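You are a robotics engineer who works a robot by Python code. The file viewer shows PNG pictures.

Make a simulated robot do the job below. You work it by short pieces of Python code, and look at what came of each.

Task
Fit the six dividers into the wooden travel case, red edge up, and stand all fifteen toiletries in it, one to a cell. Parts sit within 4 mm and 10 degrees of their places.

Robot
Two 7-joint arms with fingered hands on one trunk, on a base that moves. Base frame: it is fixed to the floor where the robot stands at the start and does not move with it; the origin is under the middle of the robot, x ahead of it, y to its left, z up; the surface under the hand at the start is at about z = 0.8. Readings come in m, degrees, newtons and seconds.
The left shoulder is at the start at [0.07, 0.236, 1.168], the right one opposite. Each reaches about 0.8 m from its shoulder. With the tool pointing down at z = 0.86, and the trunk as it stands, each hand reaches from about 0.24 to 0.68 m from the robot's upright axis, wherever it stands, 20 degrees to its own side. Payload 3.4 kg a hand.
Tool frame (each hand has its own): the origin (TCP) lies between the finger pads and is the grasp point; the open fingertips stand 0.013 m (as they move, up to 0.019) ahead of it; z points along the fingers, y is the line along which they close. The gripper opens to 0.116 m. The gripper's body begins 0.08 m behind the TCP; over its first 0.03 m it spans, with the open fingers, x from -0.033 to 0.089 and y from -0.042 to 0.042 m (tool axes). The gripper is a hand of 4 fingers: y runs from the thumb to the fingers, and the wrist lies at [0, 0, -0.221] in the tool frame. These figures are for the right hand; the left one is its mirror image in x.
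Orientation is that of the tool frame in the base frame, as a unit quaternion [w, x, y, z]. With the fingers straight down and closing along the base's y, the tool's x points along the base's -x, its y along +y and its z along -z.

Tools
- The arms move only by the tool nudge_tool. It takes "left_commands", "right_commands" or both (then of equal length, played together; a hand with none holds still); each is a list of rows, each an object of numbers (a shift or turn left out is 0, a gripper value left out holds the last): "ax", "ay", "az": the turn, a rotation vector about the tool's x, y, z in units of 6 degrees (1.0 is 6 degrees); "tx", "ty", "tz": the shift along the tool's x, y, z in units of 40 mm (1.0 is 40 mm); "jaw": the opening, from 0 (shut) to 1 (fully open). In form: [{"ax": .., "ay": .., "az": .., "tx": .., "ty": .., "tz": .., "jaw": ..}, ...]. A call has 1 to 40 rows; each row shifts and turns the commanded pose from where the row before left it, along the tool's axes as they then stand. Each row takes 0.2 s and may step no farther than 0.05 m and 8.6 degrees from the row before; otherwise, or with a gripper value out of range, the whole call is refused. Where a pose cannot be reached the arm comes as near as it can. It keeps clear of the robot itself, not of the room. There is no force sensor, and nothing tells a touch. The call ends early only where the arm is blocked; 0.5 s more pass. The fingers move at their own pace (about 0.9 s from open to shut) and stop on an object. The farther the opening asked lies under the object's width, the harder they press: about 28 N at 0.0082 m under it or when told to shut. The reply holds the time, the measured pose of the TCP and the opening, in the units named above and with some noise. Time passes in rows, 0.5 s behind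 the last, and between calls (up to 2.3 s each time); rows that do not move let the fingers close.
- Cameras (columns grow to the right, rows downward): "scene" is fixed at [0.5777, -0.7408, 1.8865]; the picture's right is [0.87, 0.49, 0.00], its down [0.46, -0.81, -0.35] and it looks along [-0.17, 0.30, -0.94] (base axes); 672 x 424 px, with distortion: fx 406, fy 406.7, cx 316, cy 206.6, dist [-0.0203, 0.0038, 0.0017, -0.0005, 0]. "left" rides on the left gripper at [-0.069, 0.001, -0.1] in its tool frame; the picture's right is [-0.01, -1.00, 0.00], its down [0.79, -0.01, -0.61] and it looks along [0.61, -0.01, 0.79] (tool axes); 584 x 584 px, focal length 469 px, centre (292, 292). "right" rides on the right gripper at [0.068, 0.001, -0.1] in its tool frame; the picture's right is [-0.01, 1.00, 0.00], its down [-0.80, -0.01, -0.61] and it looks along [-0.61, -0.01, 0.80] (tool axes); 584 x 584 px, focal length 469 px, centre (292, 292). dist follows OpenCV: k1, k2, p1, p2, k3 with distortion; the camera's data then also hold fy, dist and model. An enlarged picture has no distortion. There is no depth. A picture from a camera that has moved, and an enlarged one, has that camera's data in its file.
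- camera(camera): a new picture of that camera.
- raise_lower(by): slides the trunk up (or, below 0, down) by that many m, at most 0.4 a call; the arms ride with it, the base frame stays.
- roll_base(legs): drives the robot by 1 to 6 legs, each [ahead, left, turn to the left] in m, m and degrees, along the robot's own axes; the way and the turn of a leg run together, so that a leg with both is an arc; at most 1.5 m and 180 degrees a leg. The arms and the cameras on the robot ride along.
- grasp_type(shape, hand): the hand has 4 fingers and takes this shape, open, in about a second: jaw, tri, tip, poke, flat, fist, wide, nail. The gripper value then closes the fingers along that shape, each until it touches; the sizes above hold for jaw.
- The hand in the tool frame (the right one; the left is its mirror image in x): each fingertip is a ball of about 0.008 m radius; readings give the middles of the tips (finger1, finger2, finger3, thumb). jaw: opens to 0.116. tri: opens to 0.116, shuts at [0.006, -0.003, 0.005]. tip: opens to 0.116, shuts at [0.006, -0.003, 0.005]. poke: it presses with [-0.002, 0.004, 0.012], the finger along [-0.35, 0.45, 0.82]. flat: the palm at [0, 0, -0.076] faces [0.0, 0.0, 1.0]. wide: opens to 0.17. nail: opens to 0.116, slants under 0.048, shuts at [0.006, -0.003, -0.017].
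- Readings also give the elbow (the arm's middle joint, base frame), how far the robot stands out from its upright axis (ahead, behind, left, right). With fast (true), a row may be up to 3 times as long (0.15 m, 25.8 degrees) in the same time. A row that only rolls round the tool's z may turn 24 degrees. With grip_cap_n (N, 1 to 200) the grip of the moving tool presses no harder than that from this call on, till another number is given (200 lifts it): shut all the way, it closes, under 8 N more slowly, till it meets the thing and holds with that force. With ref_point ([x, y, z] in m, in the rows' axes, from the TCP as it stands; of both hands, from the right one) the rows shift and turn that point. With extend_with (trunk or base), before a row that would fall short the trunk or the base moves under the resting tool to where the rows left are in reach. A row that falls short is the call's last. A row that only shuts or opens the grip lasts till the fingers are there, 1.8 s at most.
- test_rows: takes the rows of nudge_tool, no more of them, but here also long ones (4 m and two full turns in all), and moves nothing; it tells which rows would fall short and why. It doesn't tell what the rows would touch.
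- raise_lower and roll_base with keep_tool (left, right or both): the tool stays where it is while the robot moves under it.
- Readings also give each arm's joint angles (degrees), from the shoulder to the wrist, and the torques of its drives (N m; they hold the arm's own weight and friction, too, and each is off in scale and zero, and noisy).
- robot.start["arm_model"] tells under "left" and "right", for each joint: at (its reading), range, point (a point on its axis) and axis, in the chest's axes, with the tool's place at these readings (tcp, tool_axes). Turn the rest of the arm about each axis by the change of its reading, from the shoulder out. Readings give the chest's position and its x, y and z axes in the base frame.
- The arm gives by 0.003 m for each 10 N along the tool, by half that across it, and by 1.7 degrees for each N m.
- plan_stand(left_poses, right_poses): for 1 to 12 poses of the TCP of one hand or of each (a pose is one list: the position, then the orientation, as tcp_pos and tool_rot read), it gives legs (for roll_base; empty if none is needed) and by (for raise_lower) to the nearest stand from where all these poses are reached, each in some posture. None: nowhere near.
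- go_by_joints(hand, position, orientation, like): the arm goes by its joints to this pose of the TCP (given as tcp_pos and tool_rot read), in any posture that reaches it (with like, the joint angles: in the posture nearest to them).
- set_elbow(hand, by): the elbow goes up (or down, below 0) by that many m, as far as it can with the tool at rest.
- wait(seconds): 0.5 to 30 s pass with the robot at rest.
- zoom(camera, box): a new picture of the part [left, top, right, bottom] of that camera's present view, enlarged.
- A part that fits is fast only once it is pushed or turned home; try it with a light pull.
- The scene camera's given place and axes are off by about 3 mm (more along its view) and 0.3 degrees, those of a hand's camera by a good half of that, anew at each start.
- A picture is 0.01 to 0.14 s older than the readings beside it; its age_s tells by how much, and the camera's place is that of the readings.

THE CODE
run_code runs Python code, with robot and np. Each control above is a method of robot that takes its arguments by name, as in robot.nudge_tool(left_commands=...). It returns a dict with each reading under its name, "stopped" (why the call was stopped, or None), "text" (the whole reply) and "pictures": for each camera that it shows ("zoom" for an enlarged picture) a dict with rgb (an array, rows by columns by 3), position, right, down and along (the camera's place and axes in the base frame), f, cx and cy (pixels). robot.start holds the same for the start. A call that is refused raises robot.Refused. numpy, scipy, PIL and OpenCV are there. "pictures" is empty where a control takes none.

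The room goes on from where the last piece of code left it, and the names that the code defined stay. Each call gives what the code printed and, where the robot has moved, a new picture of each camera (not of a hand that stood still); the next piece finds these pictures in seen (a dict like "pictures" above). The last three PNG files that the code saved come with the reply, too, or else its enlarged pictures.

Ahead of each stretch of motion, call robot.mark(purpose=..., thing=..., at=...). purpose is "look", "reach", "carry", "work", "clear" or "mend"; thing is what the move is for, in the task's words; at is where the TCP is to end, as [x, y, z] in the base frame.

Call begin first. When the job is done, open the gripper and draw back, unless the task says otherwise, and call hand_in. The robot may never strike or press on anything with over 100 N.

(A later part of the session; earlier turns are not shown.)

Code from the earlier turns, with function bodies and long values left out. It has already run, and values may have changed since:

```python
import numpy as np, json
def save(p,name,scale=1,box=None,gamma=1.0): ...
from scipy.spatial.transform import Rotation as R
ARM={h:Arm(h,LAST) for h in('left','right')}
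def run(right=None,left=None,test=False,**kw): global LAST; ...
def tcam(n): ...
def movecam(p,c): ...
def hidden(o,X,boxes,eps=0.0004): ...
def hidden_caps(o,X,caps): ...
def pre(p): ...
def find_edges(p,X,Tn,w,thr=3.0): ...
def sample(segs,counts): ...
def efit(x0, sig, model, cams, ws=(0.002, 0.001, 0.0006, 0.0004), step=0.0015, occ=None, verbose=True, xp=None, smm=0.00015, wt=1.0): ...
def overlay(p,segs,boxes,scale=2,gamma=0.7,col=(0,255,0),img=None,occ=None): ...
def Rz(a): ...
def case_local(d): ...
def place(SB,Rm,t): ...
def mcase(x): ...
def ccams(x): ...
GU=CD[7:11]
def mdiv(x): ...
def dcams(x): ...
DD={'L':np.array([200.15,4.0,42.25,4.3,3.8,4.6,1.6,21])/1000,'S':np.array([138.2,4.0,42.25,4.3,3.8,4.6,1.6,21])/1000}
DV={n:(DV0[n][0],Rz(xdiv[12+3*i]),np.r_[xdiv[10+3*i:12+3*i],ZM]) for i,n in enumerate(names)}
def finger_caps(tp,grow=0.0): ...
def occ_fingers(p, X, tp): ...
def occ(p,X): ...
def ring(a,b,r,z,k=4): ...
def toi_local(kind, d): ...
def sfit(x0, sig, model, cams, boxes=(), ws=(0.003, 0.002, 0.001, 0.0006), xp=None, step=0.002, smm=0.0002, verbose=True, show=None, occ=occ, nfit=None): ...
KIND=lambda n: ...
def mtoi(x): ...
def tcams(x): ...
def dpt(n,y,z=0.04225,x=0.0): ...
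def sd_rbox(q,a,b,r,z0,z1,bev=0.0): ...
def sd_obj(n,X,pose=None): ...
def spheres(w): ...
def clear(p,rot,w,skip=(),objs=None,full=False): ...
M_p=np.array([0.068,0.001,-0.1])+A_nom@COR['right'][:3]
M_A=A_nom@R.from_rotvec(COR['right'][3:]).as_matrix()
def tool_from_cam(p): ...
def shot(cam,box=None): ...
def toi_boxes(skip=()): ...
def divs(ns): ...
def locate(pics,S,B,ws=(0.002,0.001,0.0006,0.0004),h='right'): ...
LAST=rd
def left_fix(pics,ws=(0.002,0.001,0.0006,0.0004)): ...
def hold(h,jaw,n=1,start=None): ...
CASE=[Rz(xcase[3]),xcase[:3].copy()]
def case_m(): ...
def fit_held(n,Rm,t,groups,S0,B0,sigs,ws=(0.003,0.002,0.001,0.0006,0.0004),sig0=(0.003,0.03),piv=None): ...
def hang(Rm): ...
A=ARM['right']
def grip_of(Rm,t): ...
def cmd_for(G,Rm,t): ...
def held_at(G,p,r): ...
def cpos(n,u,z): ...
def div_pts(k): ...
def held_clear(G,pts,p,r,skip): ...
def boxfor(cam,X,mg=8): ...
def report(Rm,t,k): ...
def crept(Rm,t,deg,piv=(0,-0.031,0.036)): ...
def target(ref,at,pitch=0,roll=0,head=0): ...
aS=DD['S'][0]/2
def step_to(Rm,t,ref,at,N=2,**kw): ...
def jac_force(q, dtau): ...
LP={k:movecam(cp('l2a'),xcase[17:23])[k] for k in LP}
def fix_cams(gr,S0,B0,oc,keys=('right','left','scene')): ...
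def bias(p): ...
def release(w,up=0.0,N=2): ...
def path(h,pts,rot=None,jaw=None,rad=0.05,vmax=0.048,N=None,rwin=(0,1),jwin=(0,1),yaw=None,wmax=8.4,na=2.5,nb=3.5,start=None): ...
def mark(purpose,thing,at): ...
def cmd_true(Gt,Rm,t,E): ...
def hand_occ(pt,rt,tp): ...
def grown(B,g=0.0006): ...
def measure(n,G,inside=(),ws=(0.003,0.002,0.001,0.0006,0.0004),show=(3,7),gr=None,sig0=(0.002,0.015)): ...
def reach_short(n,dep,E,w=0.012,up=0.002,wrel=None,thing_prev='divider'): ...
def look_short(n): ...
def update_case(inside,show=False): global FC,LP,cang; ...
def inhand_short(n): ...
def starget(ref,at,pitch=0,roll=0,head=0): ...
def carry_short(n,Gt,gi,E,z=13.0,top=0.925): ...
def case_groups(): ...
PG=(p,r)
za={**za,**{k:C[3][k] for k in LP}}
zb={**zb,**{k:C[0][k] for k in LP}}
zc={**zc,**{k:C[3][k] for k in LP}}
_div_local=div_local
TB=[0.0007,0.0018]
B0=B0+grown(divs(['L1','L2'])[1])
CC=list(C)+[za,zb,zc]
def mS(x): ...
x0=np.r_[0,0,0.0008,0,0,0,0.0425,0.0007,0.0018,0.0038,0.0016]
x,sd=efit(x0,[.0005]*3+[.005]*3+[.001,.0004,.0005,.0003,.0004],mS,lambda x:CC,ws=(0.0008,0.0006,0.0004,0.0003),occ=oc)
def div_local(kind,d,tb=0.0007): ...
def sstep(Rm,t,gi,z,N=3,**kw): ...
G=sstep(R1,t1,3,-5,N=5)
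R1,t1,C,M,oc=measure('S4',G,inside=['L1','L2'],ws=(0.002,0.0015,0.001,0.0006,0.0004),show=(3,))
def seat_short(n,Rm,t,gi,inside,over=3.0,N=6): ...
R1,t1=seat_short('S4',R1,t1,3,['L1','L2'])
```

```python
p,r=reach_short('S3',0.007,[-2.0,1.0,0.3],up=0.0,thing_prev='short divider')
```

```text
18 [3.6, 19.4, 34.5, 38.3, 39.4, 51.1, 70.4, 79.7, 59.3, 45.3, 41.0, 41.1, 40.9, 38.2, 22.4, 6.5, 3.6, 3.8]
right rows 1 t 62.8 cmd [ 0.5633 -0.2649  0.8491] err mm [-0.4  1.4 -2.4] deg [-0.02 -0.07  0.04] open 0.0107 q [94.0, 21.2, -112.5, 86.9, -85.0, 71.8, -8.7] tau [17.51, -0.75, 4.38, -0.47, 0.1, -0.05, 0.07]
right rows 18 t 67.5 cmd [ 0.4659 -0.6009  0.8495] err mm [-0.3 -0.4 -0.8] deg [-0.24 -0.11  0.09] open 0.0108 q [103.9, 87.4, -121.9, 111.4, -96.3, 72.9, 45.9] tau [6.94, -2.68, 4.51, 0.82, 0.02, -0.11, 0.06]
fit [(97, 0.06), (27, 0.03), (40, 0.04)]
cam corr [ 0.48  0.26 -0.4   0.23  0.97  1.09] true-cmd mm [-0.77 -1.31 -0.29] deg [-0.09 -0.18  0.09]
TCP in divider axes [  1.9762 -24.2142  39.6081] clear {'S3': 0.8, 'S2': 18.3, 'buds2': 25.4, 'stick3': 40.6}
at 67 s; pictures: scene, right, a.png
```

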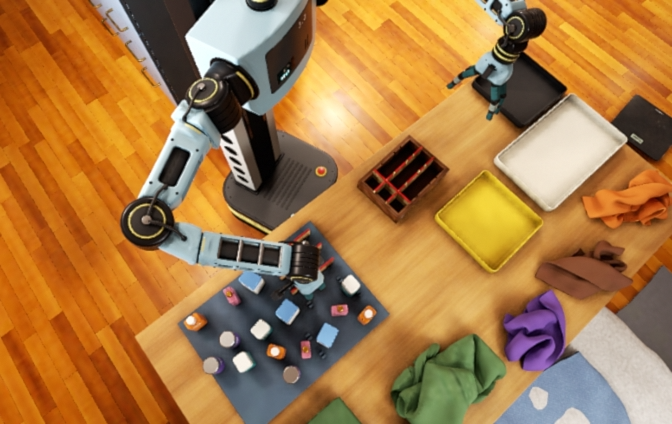

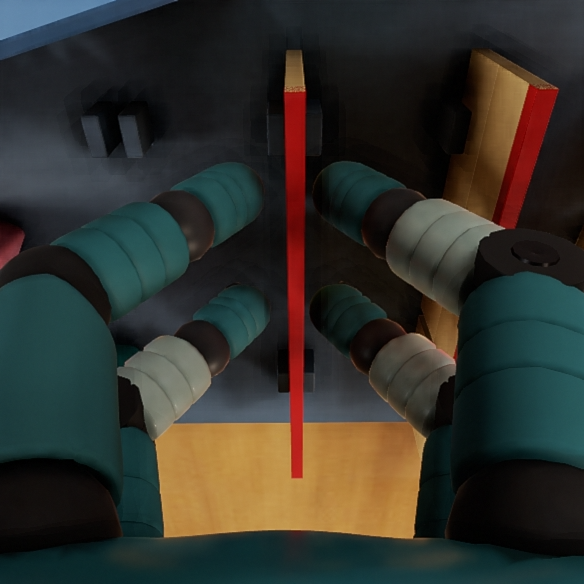

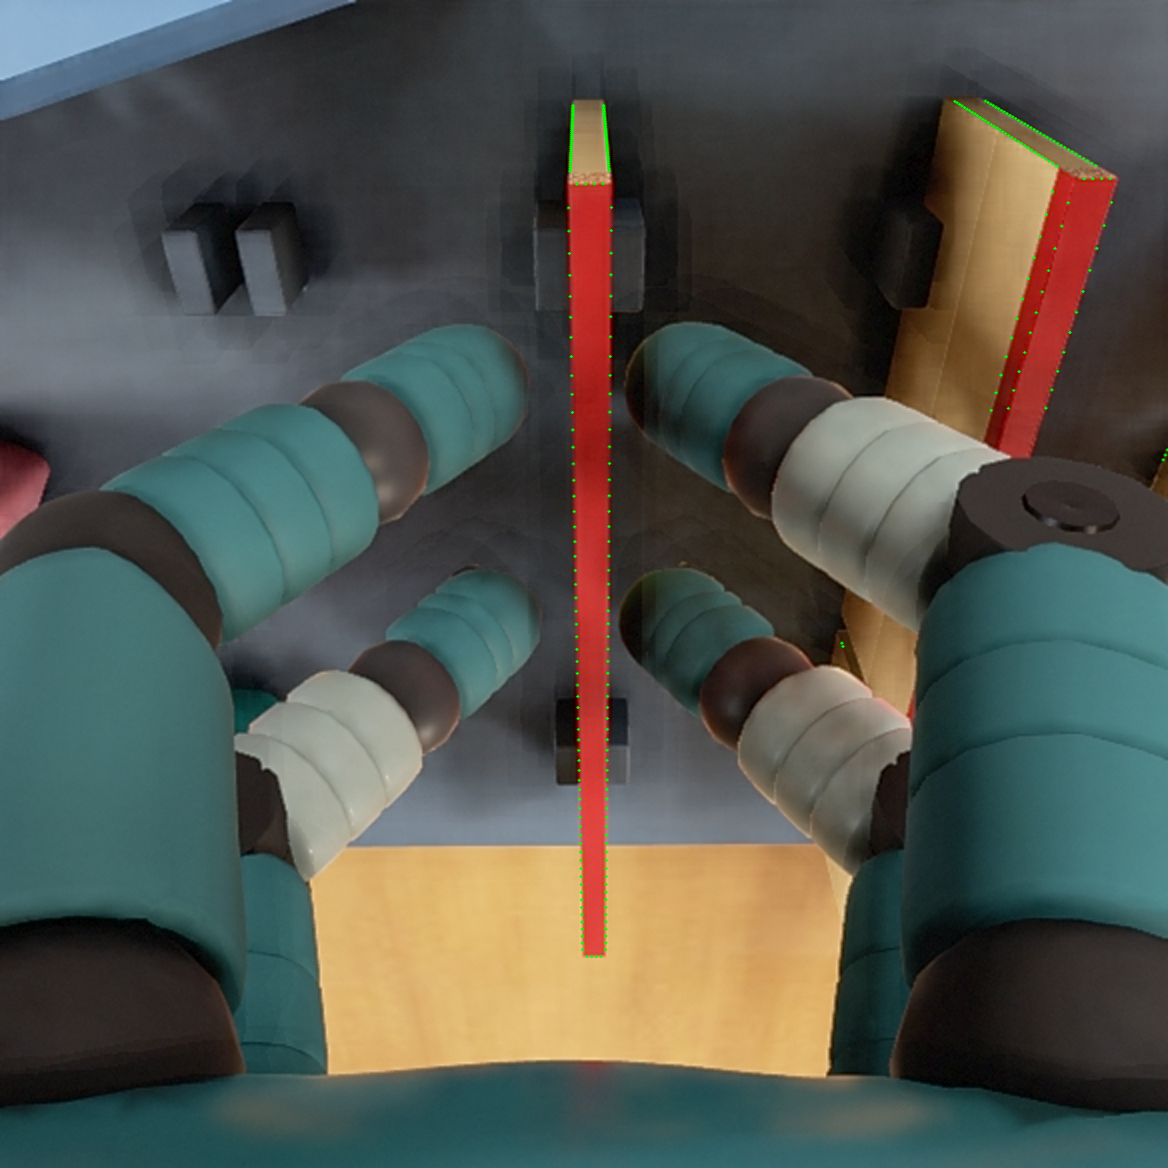

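```python
def close_short(n,p,r,want=(0.5,-22.5,40.2),tol=1.0):
    global PG
    A=ARM['right']; k,Rm,t=DV[n]; e=np.array(want)-(p-t)@Rm*1000; e[1]*=0.5 if abs(e[1])>2 else 0; e[2]=e[2] if abs(e[2])>1.2 else 0; e[0]=e[0]*0.8 if abs(e[0])>tol else 0
    d=Rm@e/1000; mark('reach','short divider',A.p+d)
    run(([(A.p+d,A.r,0.006/0.116)] if np.any(e) else [])+[(A.p+d,A.r,0.0)]); PG=(p+d,r)
    A_=ARM['right']; others=[k for k in('S1','S2','S3','S4') if DV[k][2][1]<-0.45 and k!=n]; S0,B0=divs(others)
    gr=[[shot('right'),shot('right',[190,0,390,200]),shot('right',[190,300,390,500])],[{**shot('left',[210,410,380,540]),**LP}],[shot('scene',[245,225,357,295])]]
    Ac=PG[1].as_matrix()@M_A; gr[0]=[{**q,'position':PG[0]+PG[1].apply(M_p),'right':Ac[:,0],'down':Ac[:,1],'along':Ac[:,2]} for q in gr[0]]
    (Rm,t),C,M,oc=fit_held(n,*DV[n][1:],gr,S0,B0+toi_boxes(),[(.0006,.002),(.0008,.0015),(.0001,.0001)],ws=(0.002,0.001,0.0006,0.0004),sig0=(0.0012,0.03),piv=np.zeros(3))
    p,r=tool_from_cam(C[0]); Gt=(r.inv()*R.from_matrix(Rm),r.inv().apply(t-p)); print(' in hand',np.round(Gt[1]*1000,2),np.round(Gt[0].as_euler('xyz',degrees=True),2))
    save(overlay(C[0],*M,occ=oc),'a'); return Gt
Gt=close_short('S3',p,r)
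C=update_case(['L1','L2','S4'])
```

```text
right rows 2 t 68.6 cmd [ 0.4648 -0.6005  0.8495] err mm [-0.9 -1.6 -0.5] deg [-0.24 -0.11  0.09] open 0.0038 q [103.9, 87.7, -121.8, 111.7, -96.4, 73.0, 46.0] tau [7.57, -2.08, 4.5, 0.9, 0.1, -0.08, 0.01]
fit [(104, 0.08), (35, 0.05), (24, 0.07), (334, 0.13), (24, 0.07)]
sd [0.12 0.22 0.23 2.59 3.15 1.28] cams [[0.18, 0.27, -0.25, -0.21, 0.71, 0.3], [-0.02, -0.13, 0.32, 0.28, -0.42, -0.35], [-0.03, -0.01, 0.0, 0.01, -0.03, 0.0]]
 in hand [-23.15   0.5   38.96] [179.11  -0.38 -90.35]
fit [(1053, 0.08), (477, 0.07), (905, 0.14), (783, 0.12)]
case moved [0.01 0.  ] 0.003 now [ 0.5556 -0.2073  0.8442] -16.68
  L1 ends [-22.8 100.3 -31.8] [-22.6 -99.9 -31.9] lean -0.05
  L2 ends [ 22.2 100.1 -32.2] [  22.4 -100.   -32. ] lean 0.03
  S4 ends [-69.5 -53.  -32. ] [ 68.7 -53.2 -32. ] lean 0.11
at 69 s; pictures: scene, right, a.png
```

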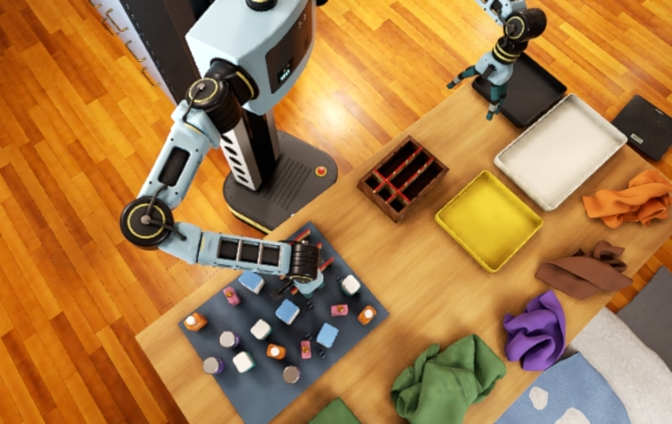

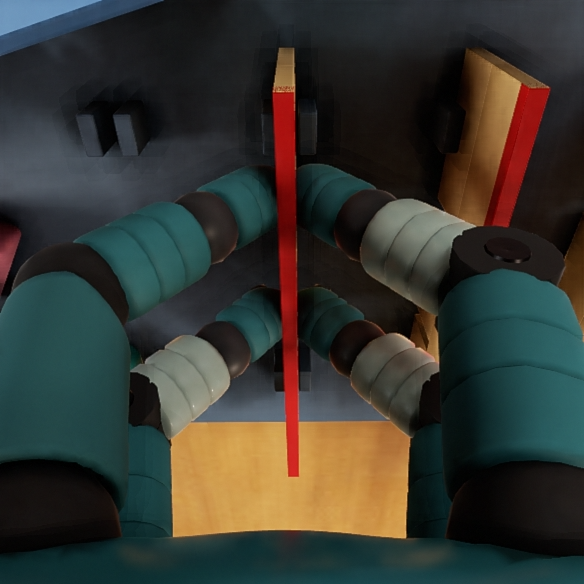

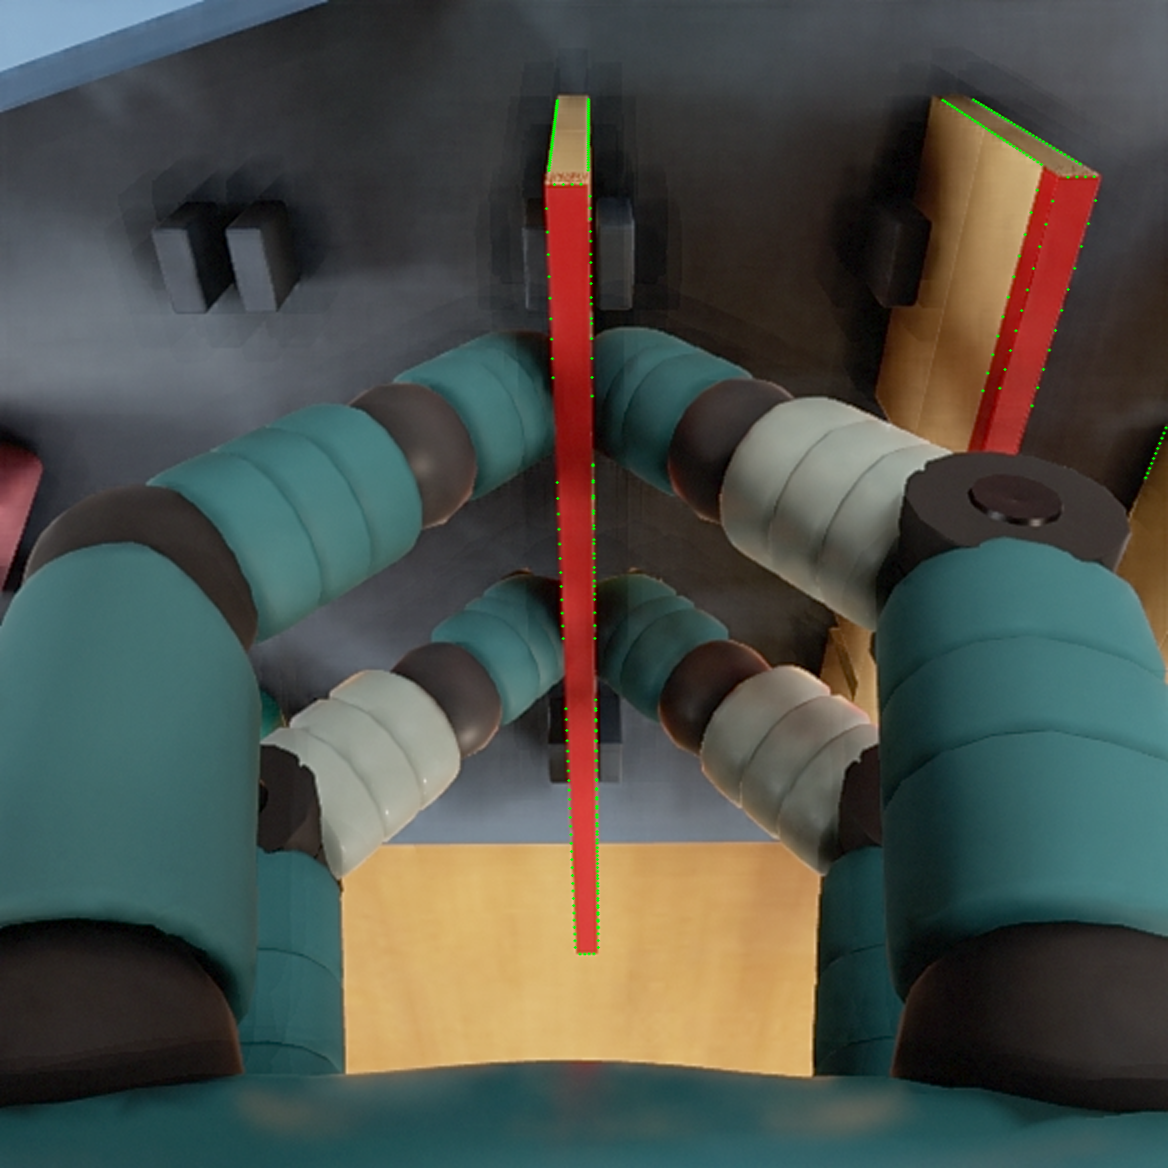

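```python
ECASE=(np.array([-0.0021,0.0008,-0.0013]),R.from_rotvec(np.radians([-0.28,-0.2,0.0])))
G=carry_short('S3',Gt,2,ECASE,z=14.5,top=0.915)
R1,t1,C,M,oc=measure('S3',G,inside=['L1','L2','S4'],ws=(0.003,0.002,0.001,0.0006,0.0004),show=(0,3),sig0=(0.002,0.03))
```

```text
18 [(22.4, 'buds2'), (22.6, 'buds2'), (20.8, 'L2'), (9.9, 'L1'), (5.7, 'L1')]
right rows 18 t 73.4 cmd [ 0.5746 -0.2344  0.8986] err mm [-1.2  0.5 -4.3] deg [ 0.07  0.07 -0.11] open 0.0038 q [95.9, 19.3, -106.5, 84.0, -81.7, 75.7, -9.9] tau [17.38, -0.49, 4.29, -0.52, 0.07, -0.17, 0.0]
  left [-0.36 -0.89 -0.76 -0.28  0.35  0.69]  scene [-0.02 -0.01  0.01  0.02 -0.02 -0.  ]
fit [(206, 0.08), (85, 0.06), (44, 0.04), (625, 0.06), (323, 0.07), (303, 0.05), (110, 0.19), (183, 0.11)]
sd [0.08 0.05 0.07 1.18 2.63 1.02] cams [[0.03, -0.02, 0.05, 0.03, -0.01, -0.06], [-0.0, -0.01, -0.03, -0.03, 0.01, 0.01], [-0.01, -0.0, 0.0, 0.0, -0.01, -0.0]]
 end +1 bottom (n,u,z) [-69.   -19.47  12.99] top [-68.73 -19.99  54.99]
 end -1 bottom (n,u,z) [ 69.2  -19.59  12.11] top [ 69.46 -20.1   54.11]
 pitch, roll, heading in case [ 0.36  0.7  89.95]
 true-cmd [-1.72  1.15 -3.13] [-0.08  0.04 -0.07]
 in hand [-23.11   0.08  39.2 ] [179.18   0.21 -90.37]
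at 73 s; pictures: scene, right, a.png, b.png
```

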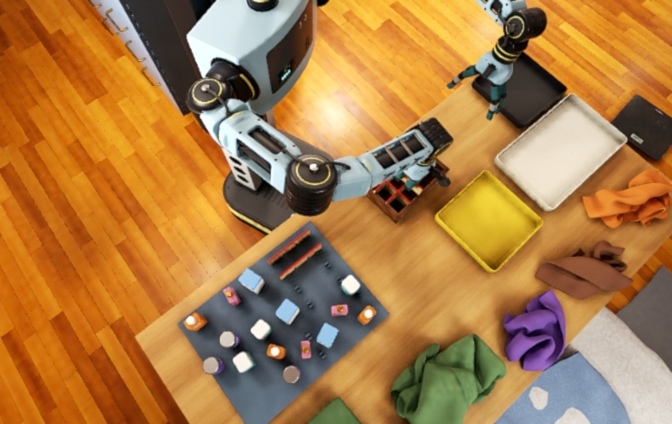

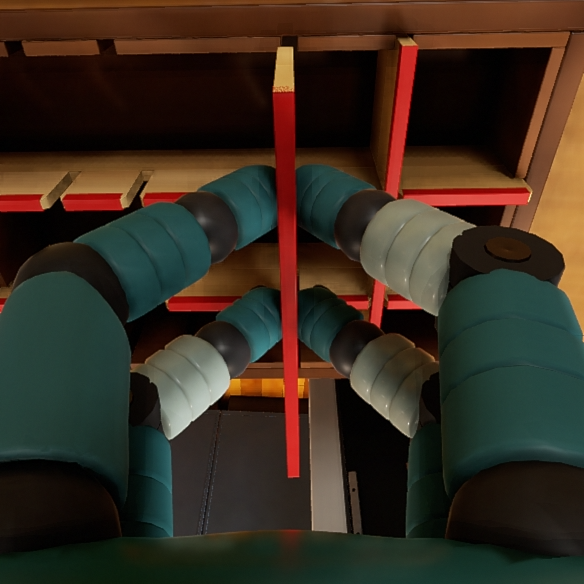

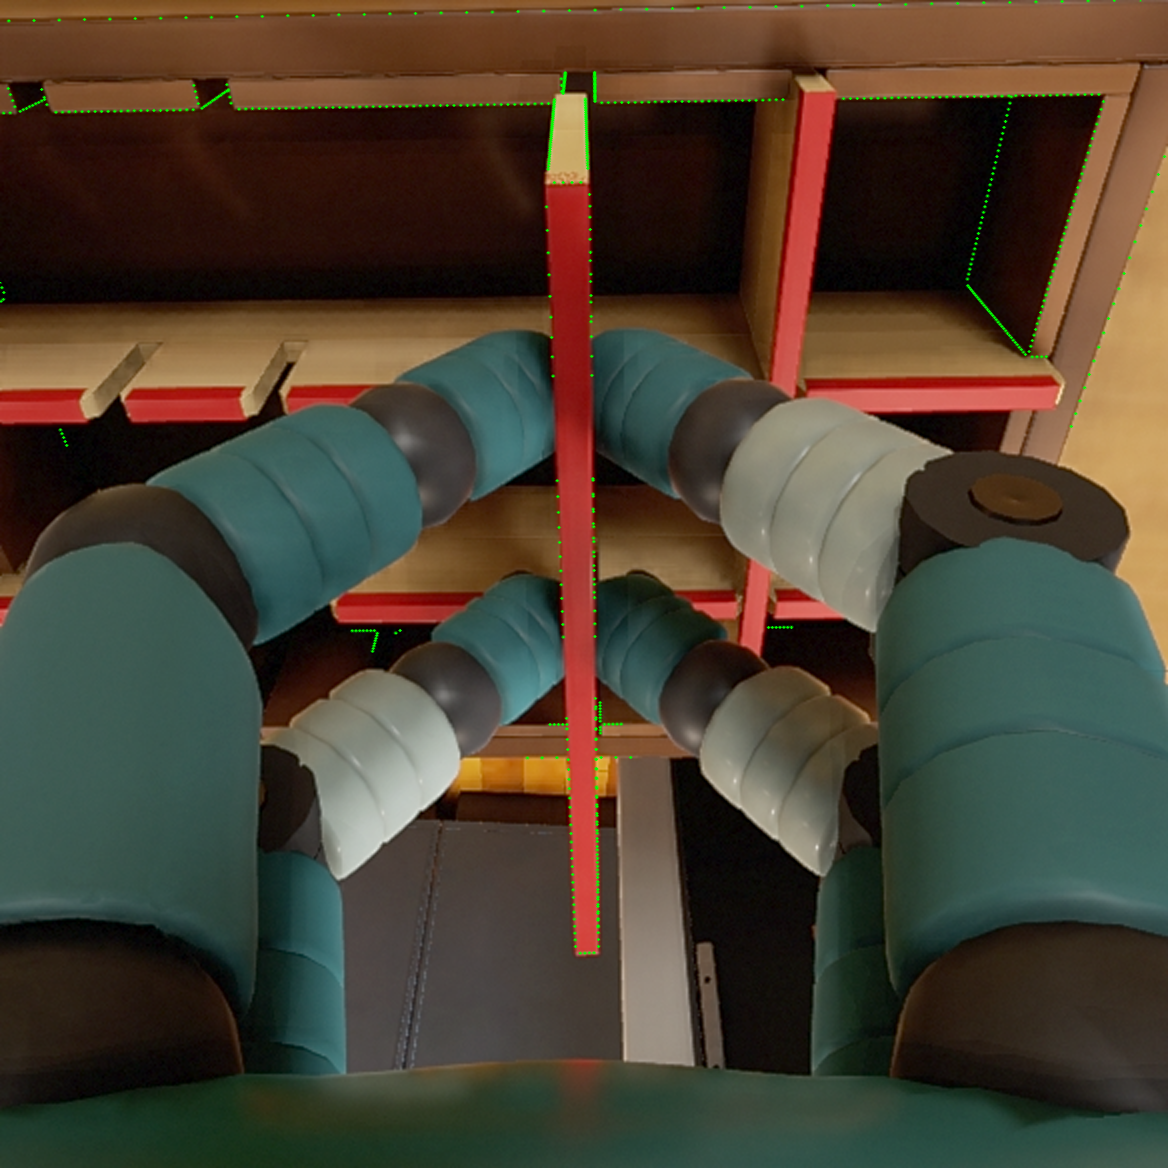

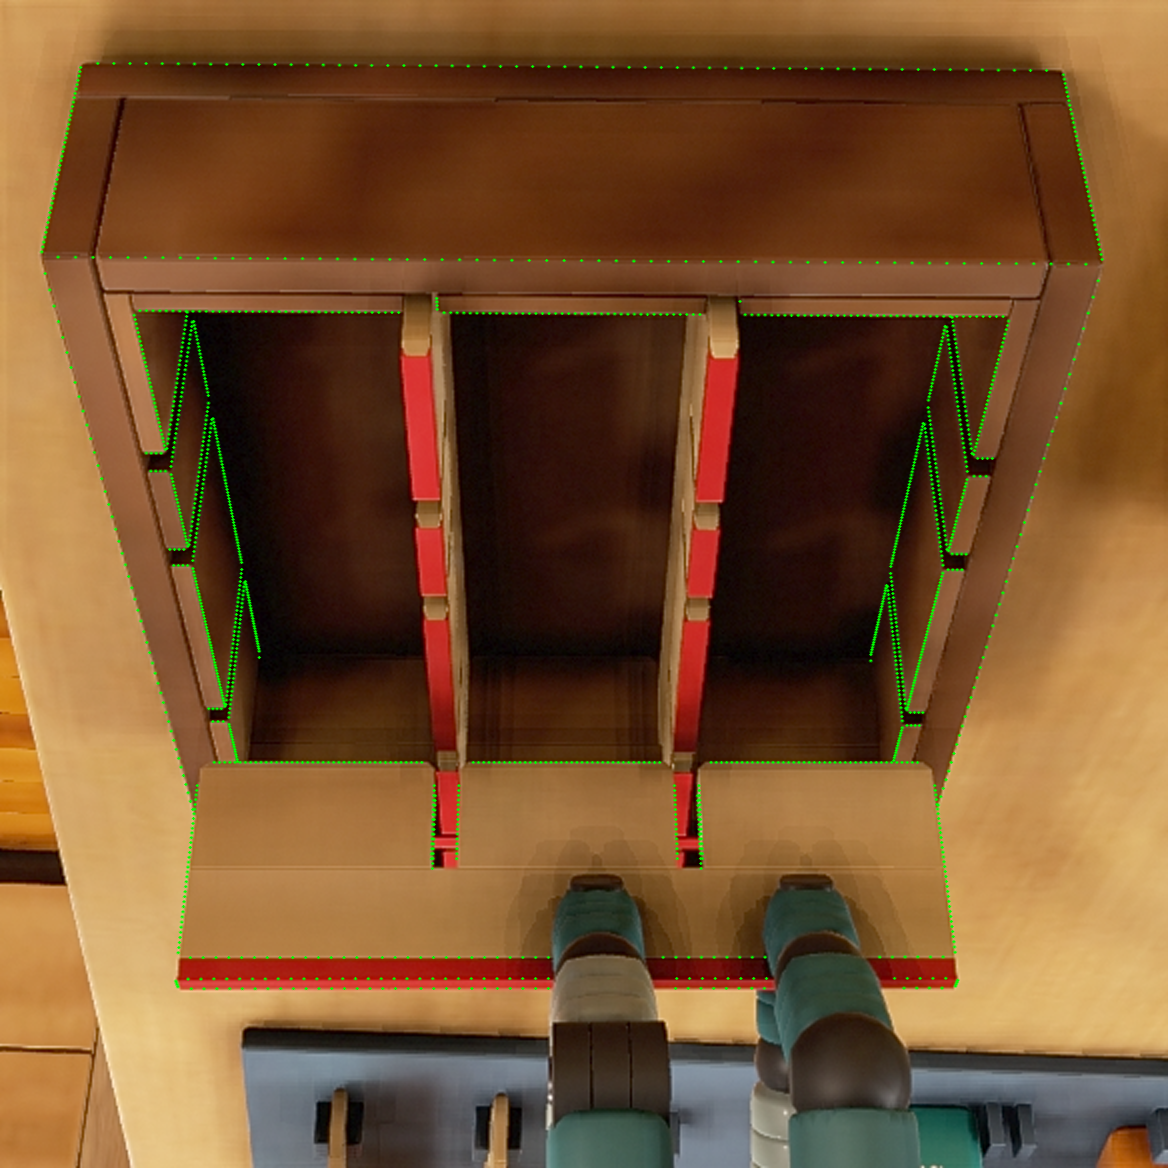

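```python
def insert_short(n,Rm,t,gi,inside):
    A=ARM['right']; mark('work','short divider',A.p-[0,0,0.045])
    G=grip_of(Rm,t); pT,rT=cmd_for(G,*starget([0,0,0],[0,GU[gi]*1000,-5]))
    mid=np.r_[pT[:2],A.p[2]-0.004]
    run(path('right',[mid,pT],rT,rad=0.003,N=5,rwin=(0,0.45)))
    Rm,t,C,M,oc=measure(n,G,inside=inside,ws=(0.002,0.0015,0.001,0.0006,0.0004),show=(3,))
    zs=[(CASE[0].T@(Rm@[0,s*aS,0]+t-CASE[1]))[2] for s in(1,-1)]
    if max(zs)<-0.0022: return seat_short(n,Rm,t,gi,inside)
    print('NOT ENGAGED'); return Rm,t
R1,t1=insert_short('S3',R1,t1,2,['L1','L2','S4'])
```

```text
right rows 5 t 74.9 cmd [ 0.5741 -0.2347  0.8812] err mm [-0.7 -1.  -0.2] deg [0.04 0.22 0.43] open 0.004 q [94.6, 18.5, -107.4, 83.2, -82.7, 75.0, -10.3] tau [14.33, -1.66, 3.39, -0.2, 0.42, -0.03, 0.06]
  left [-0.27 -0.78 -0.55  0.1   0.23  0.59]  scene [-0.01 -0.    0.01  0.01 -0.02 -0.  ]
fit [(204, 0.08), (76, 0.04), (46, 0.08), (525, 0.07), (276, 0.09), (258, 0.08), (86, 0.21), (162, 0.12)]
sd [0.09 0.07 0.1  2.24 3.12 1.01] cams [[-0.06, 0.03, -0.03, 0.09, 0.25, -0.03], [-0.0, -0.0, -0.02, -0.01, 0.01, 0.01], [-0.0, -0.0, 0.0, 0.0, -0.0, -0.0]]
 end +1 bottom (n,u,z) [-69.85 -22.66  -4.29] top [-68.6  -22.29  37.69]
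 end -1 bottom (n,u,z) [ 68.28 -20.95  -8.42] top [ 69.53 -20.59  33.56]
 pitch, roll, heading in case [ 1.71 -0.48 90.71]
 true-cmd [-1.66  0.32  0.16] [-0.    0.23  0.36]
 in hand [-23.95   0.48  43.97] [-179.31   -0.3   -90.66]
step [ -0.03   0.65 -28.07] [-0.02 -1.78 -0.71]
right rows 6 t 76.4 cmd [ 0.5741 -0.2341  0.8531] err mm [ 0.7 -0.3 15.8] deg [-0.05 -0.19  0.09] open 0.0061 q [93.6, 18.2, -108.4, 83.4, -85.5, 72.7, -8.1] tau [-10.02, -4.2, -5.85, 5.87, 3.15, -0.36, 0.14]
force on hand [10.2235 -7.4081 40.688 ]
  left [-1.5  -0.01 -0.11 -0.44  0.37  1.65]  scene [-0.02 -0.01 -0.    0.03 -0.03 -0.03]
fit [(154, 0.06), (39, 0.03), (43, 0.1), (448, 0.07), (232, 0.07), (212, 0.06), (68, 0.2), (140, 0.11)]
sd [ 0.12  0.11  0.16  4.1  11.92  1.71] cams [[0.01, -0.01, 0.02, -0.02, 0.03, 0.08], [-0.01, -0.0, -0.0, -0.0, 0.02, 0.01], [-0.0, -0.0, -0.0, 0.0, -0.0, -0.0]]
 end +1 bottom (n,u,z) [-68.6  -21.05 -31.5 ] top [-68.51 -21.21  10.5 ]
 end -1 bottom (n,u,z) [ 69.6  -20.77 -31.78] top [ 69.69 -20.93  10.22]
 pitch, roll, heading in case [ 0.12  0.21 90.12]
 true-cmd [ 0.29 -0.46 16.96] [-0.06 -0.23 -0.  ]
 in hand [-26.45   1.03  57.03] [-178.74   -0.17  -91.13]
at 76 s; pictures: scene, right, a.png
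```

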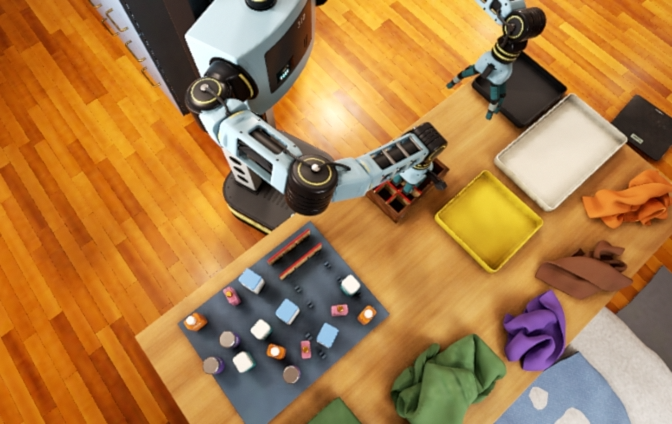

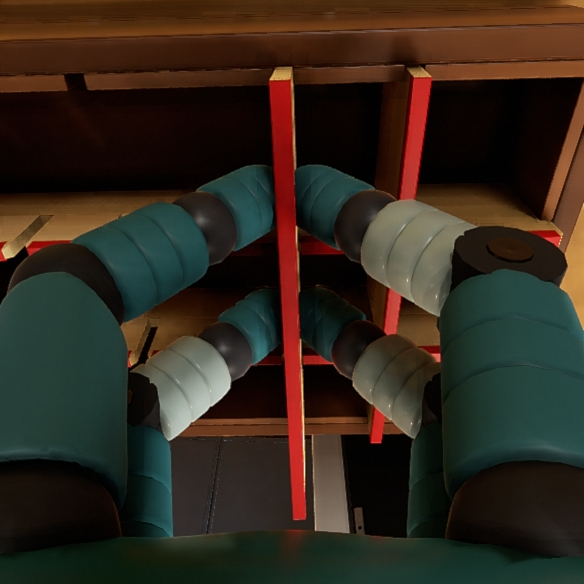

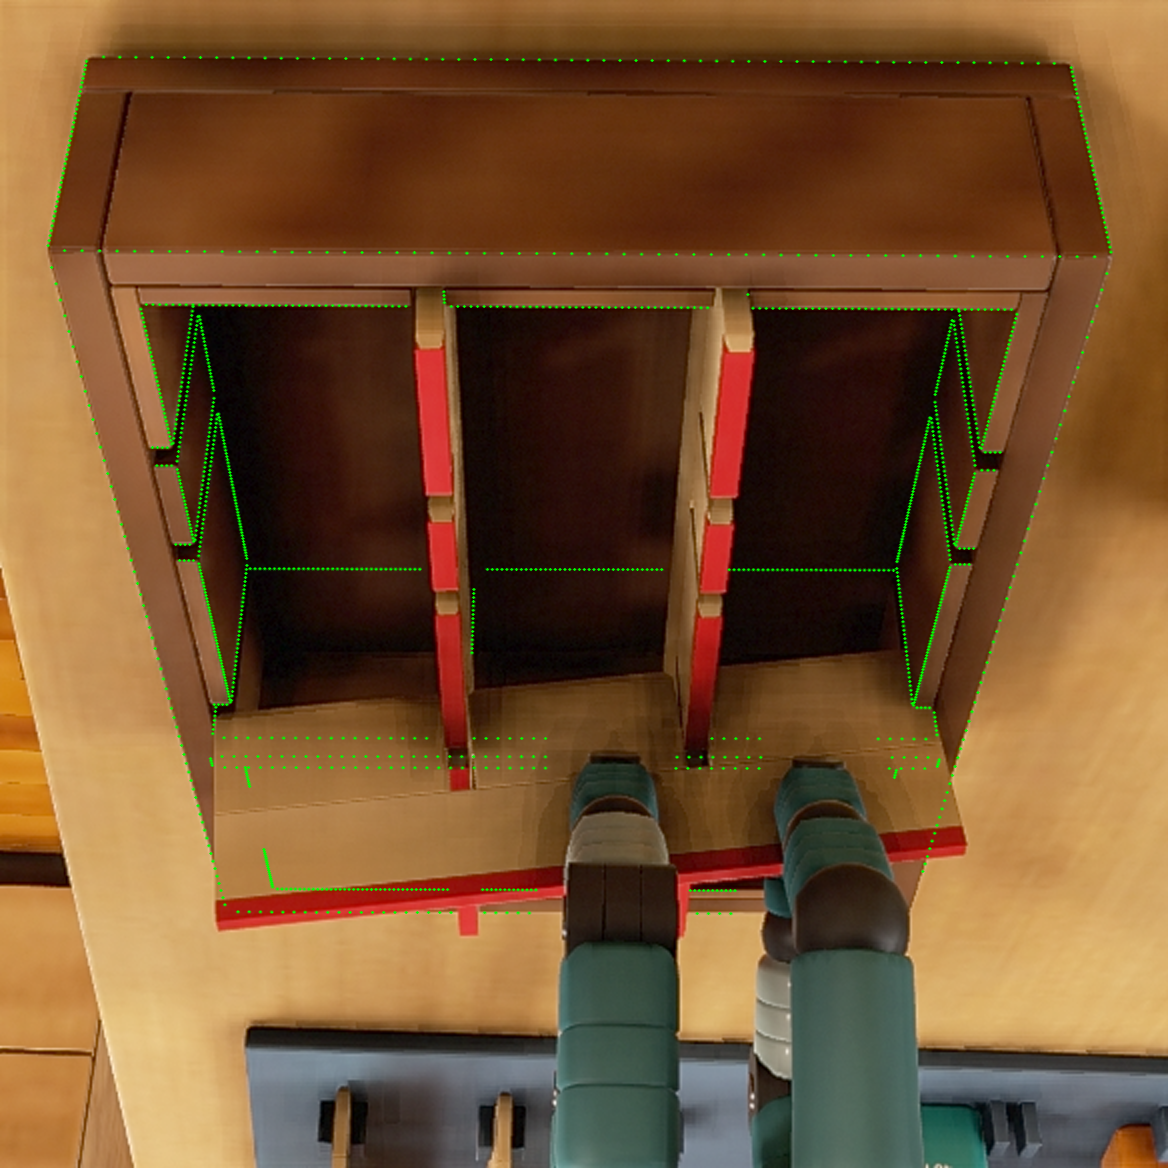

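```python
DV['S3']=('S',)+starget([0,aS,0],[-70.5,-21.8,0.5],pitch=6.3)
R1,t1,C,M,oc=measure('S3',grip_of(*DV['S3'][1:]),inside=['L1','L2','S4'],ws=(0.004,0.003,0.002,0.001,0.0006,0.0004),show=(0,4,5),sig0=(0.003,0.03))
```

```text
left [-1.54 -0.02 -0.13 -0.47  0.48  1.76]  scene [-0.02 -0.01  0.    0.02 -0.03 -0.03]
fit [(212, 0.08), (59, 0.04), (74, 0.14), (573, 0.06), (319, 0.06), (288, 0.06), (81, 0.2), (155, 0.1)]
sd [0.1  0.05 0.07 1.25 2.73 1.05] cams [[-0.05, 0.01, 0.01, 0.04, 0.02, -0.11], [-0.01, -0.0, -0.02, -0.02, 0.01, 0.03], [0.0, 0.01, -0.0, -0.0, 0.0, -0.0]]
 end +1 bottom (n,u,z) [-68.97 -22.12   1.88] top [-64.39 -22.27  43.63]
 end -1 bottom (n,u,z) [ 68.4  -20.76 -13.2 ] top [ 72.98 -20.91  28.55]
 pitch, roll, heading in case [ 6.26  0.26 90.57]
 true-cmd [ 0.28 -0.46 16.93] [-0.02 -0.22 -0.01]
 in hand [-26.7    1.4   31.01] [-172.6    -0.14  -91.56]
at 76 s; pictures: a.png, b.png, c.png
```

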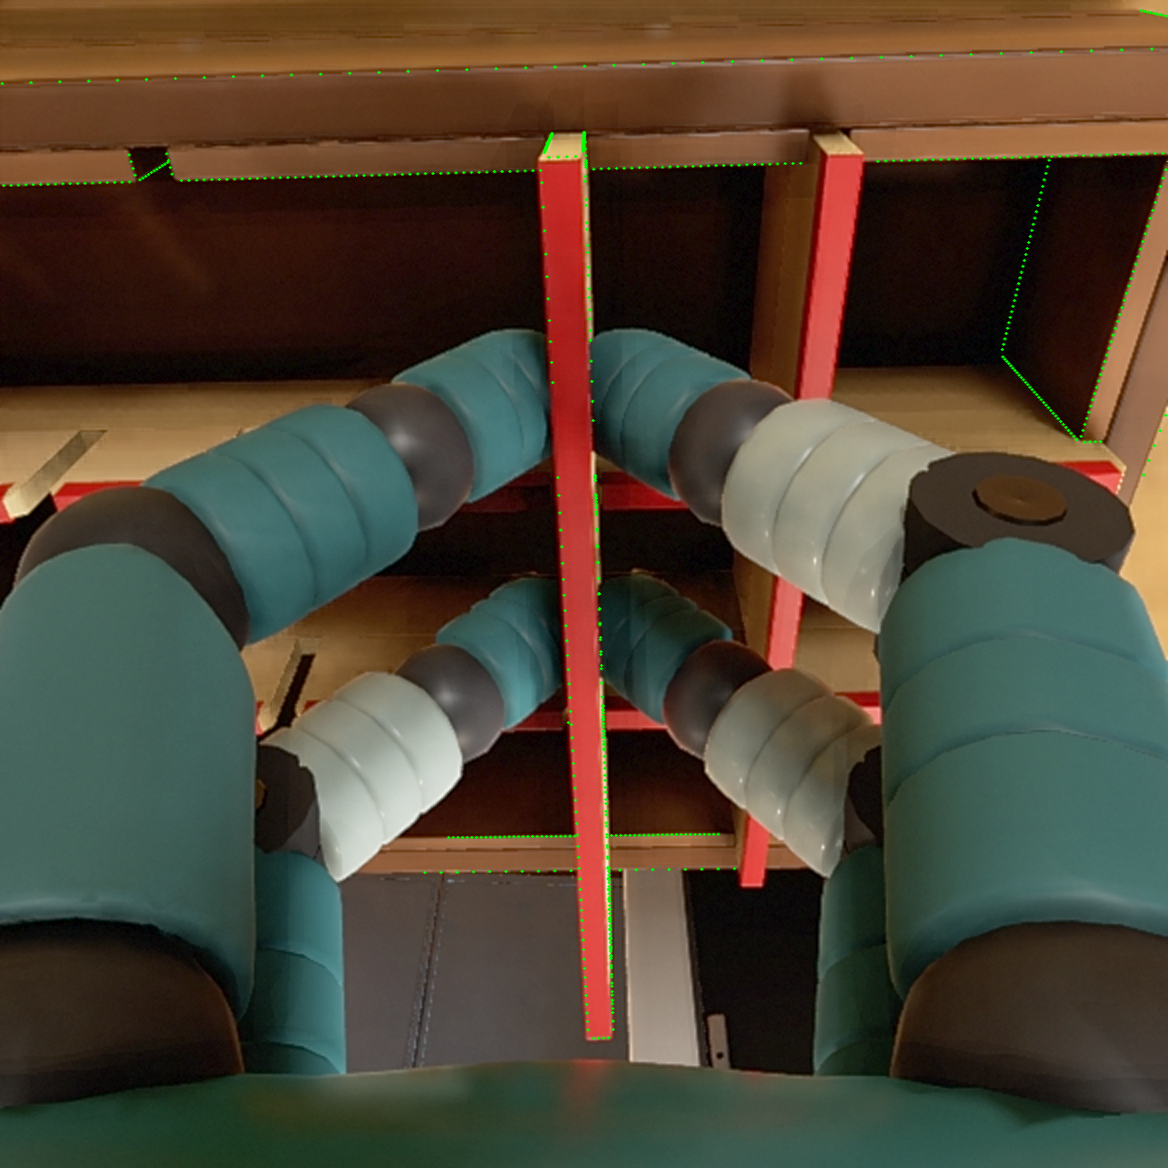

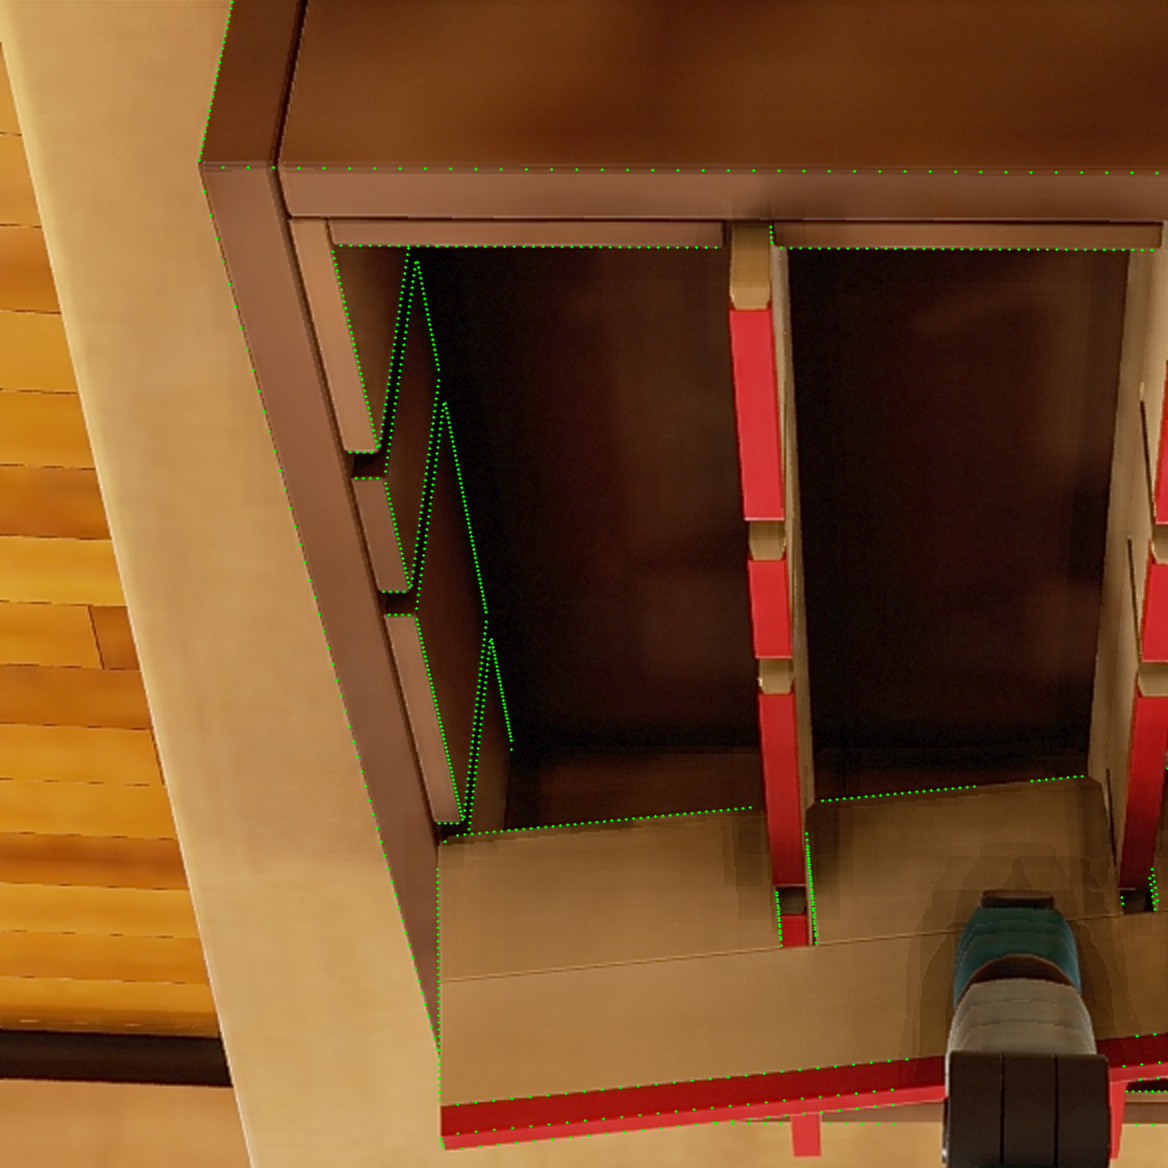

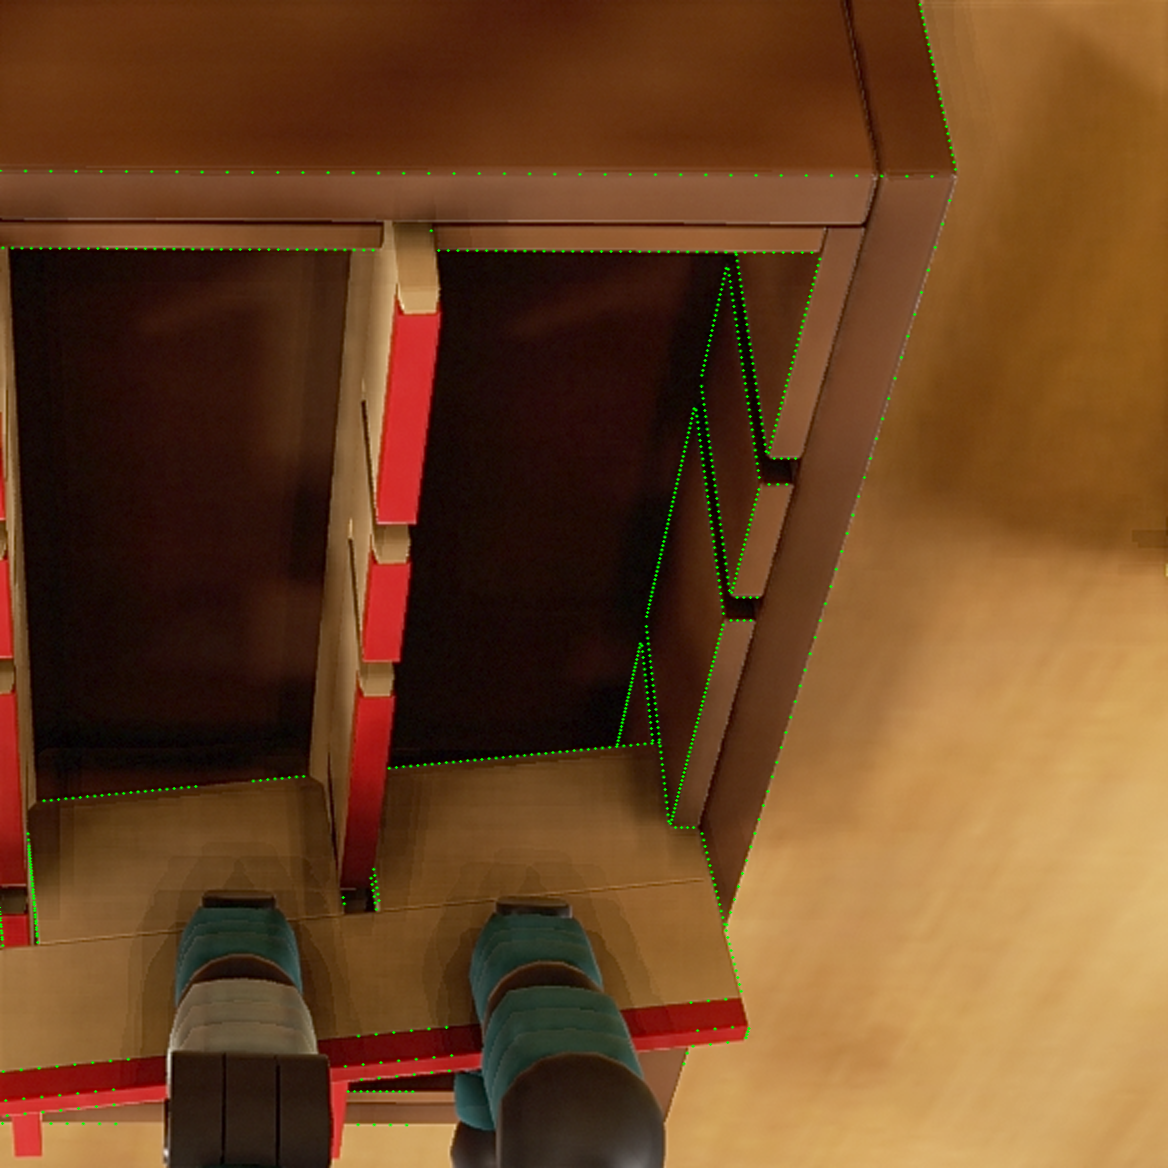

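```python
import inspect
save(shot('right')['rgb'],'a'); save(shot('left',[165,120,425,380])['rgb'],'b'); save(shot('scene',[340,120,470,230])['rgb'],'c')
```

```text
at 76 s; pictures: a.png, b.png, c.png
```

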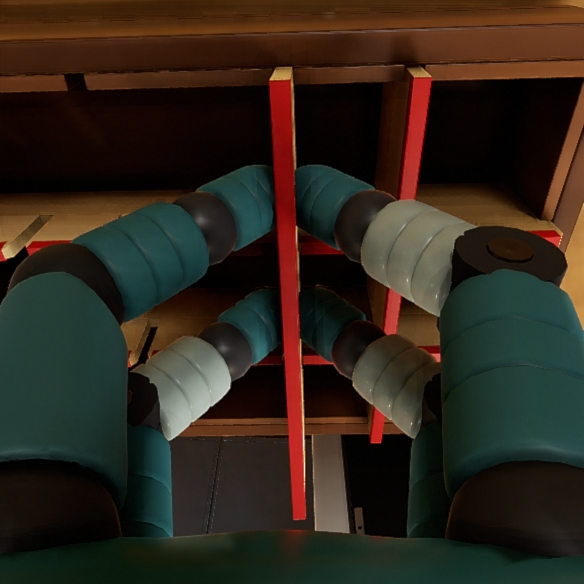

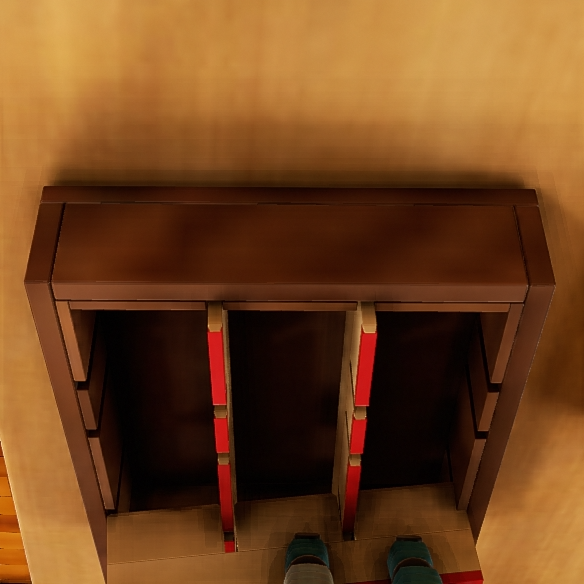

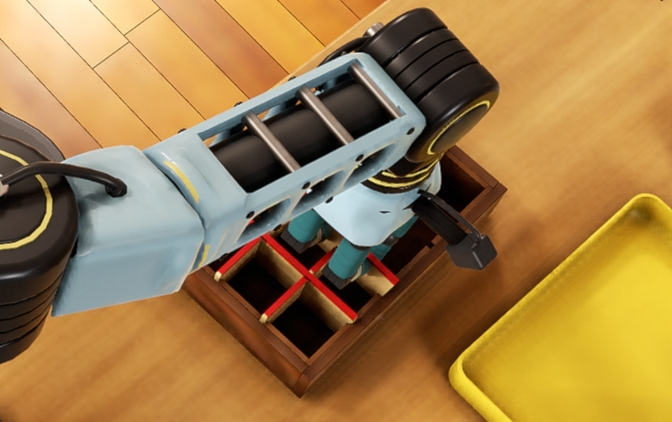

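```python
A=ARM['right']
R1,t1,C1,M1,oc1=measure('S3',grip_of(R1,t1),inside=['L1','L2','S4'],ws=(0.001,0.0006,0.0004),show=())
pt,rt=tool_from_cam(C1[0])
Gt=(rt.inv()*R.from_matrix(R1),rt.inv().apply(t1-pt))
a=DD['S'][0]/2; print('a',a)
Rg,tg=starget([0,a,0],[-a*1000,-20.5,4.0],pitch=3.0)
report(Rg,tg,'S')
E0=(np.array([0,0,0.0005]),R.from_rotvec(np.radians([-0.2,-0.1,0.05])))
pT,rT=cmd_true(Gt,Rg,tg,E0)
print(pt,pT,np.degrees((rT*A.r.inv()).as_rotvec()),np.degrees((rt*A.r.inv()).as_rotvec()))
```

```text
left [-1.56 -0.02 -0.14 -0.46  0.52  1.75]  scene [-0.02 -0.01  0.    0.02 -0.03 -0.03]
fit [(213, 0.08), (59, 0.04), (73, 0.14), (570, 0.06), (321, 0.06), (291, 0.06), (81, 0.2), (155, 0.09)]
sd [0.1  0.05 0.07 1.25 2.69 1.06] cams [[0.01, -0.0, 0.03, 0.02, -0.03, 0.03], [-0.01, -0.0, -0.02, -0.03, 0.01, 0.03], [0.0, 0.01, -0.0, -0.0, 0.0, 0.0]]
 end +1 bottom (n,u,z) [-68.96 -22.11   1.88] top [-64.38 -22.26  43.63]
 end -1 bottom (n,u,z) [ 68.41 -20.74 -13.19] top [ 72.99 -20.89  28.56]
 pitch, roll, heading in case [ 6.26  0.26 90.57]
 true-cmd [ 0.29 -0.44 16.94] [-0.04 -0.23 -0.  ]
 in hand [-26.7    1.4   31.02] [-172.6    -0.13  -91.56]
a 0.0691
 end +1 bottom (n,u,z) [-69.1 -20.5   4. ] top [-66.9  -20.5   45.94]
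 end -1 bottom (n,u,z) [ 68.91 -20.5   -3.23] top [ 71.11 -20.5   38.71]
 pitch, roll, heading in case [ 3.  0. 90.]
[ 0.5744 -0.2345  0.8701] [ 0.573  -0.2332  0.877 ] [-1.0129 -3.1773 -0.608 ] [-0.0383 -0.2252 -0.0039]
at 76 s; pictures: 412_zoom.png, 413_zoom.png, 414_zoom.png
```

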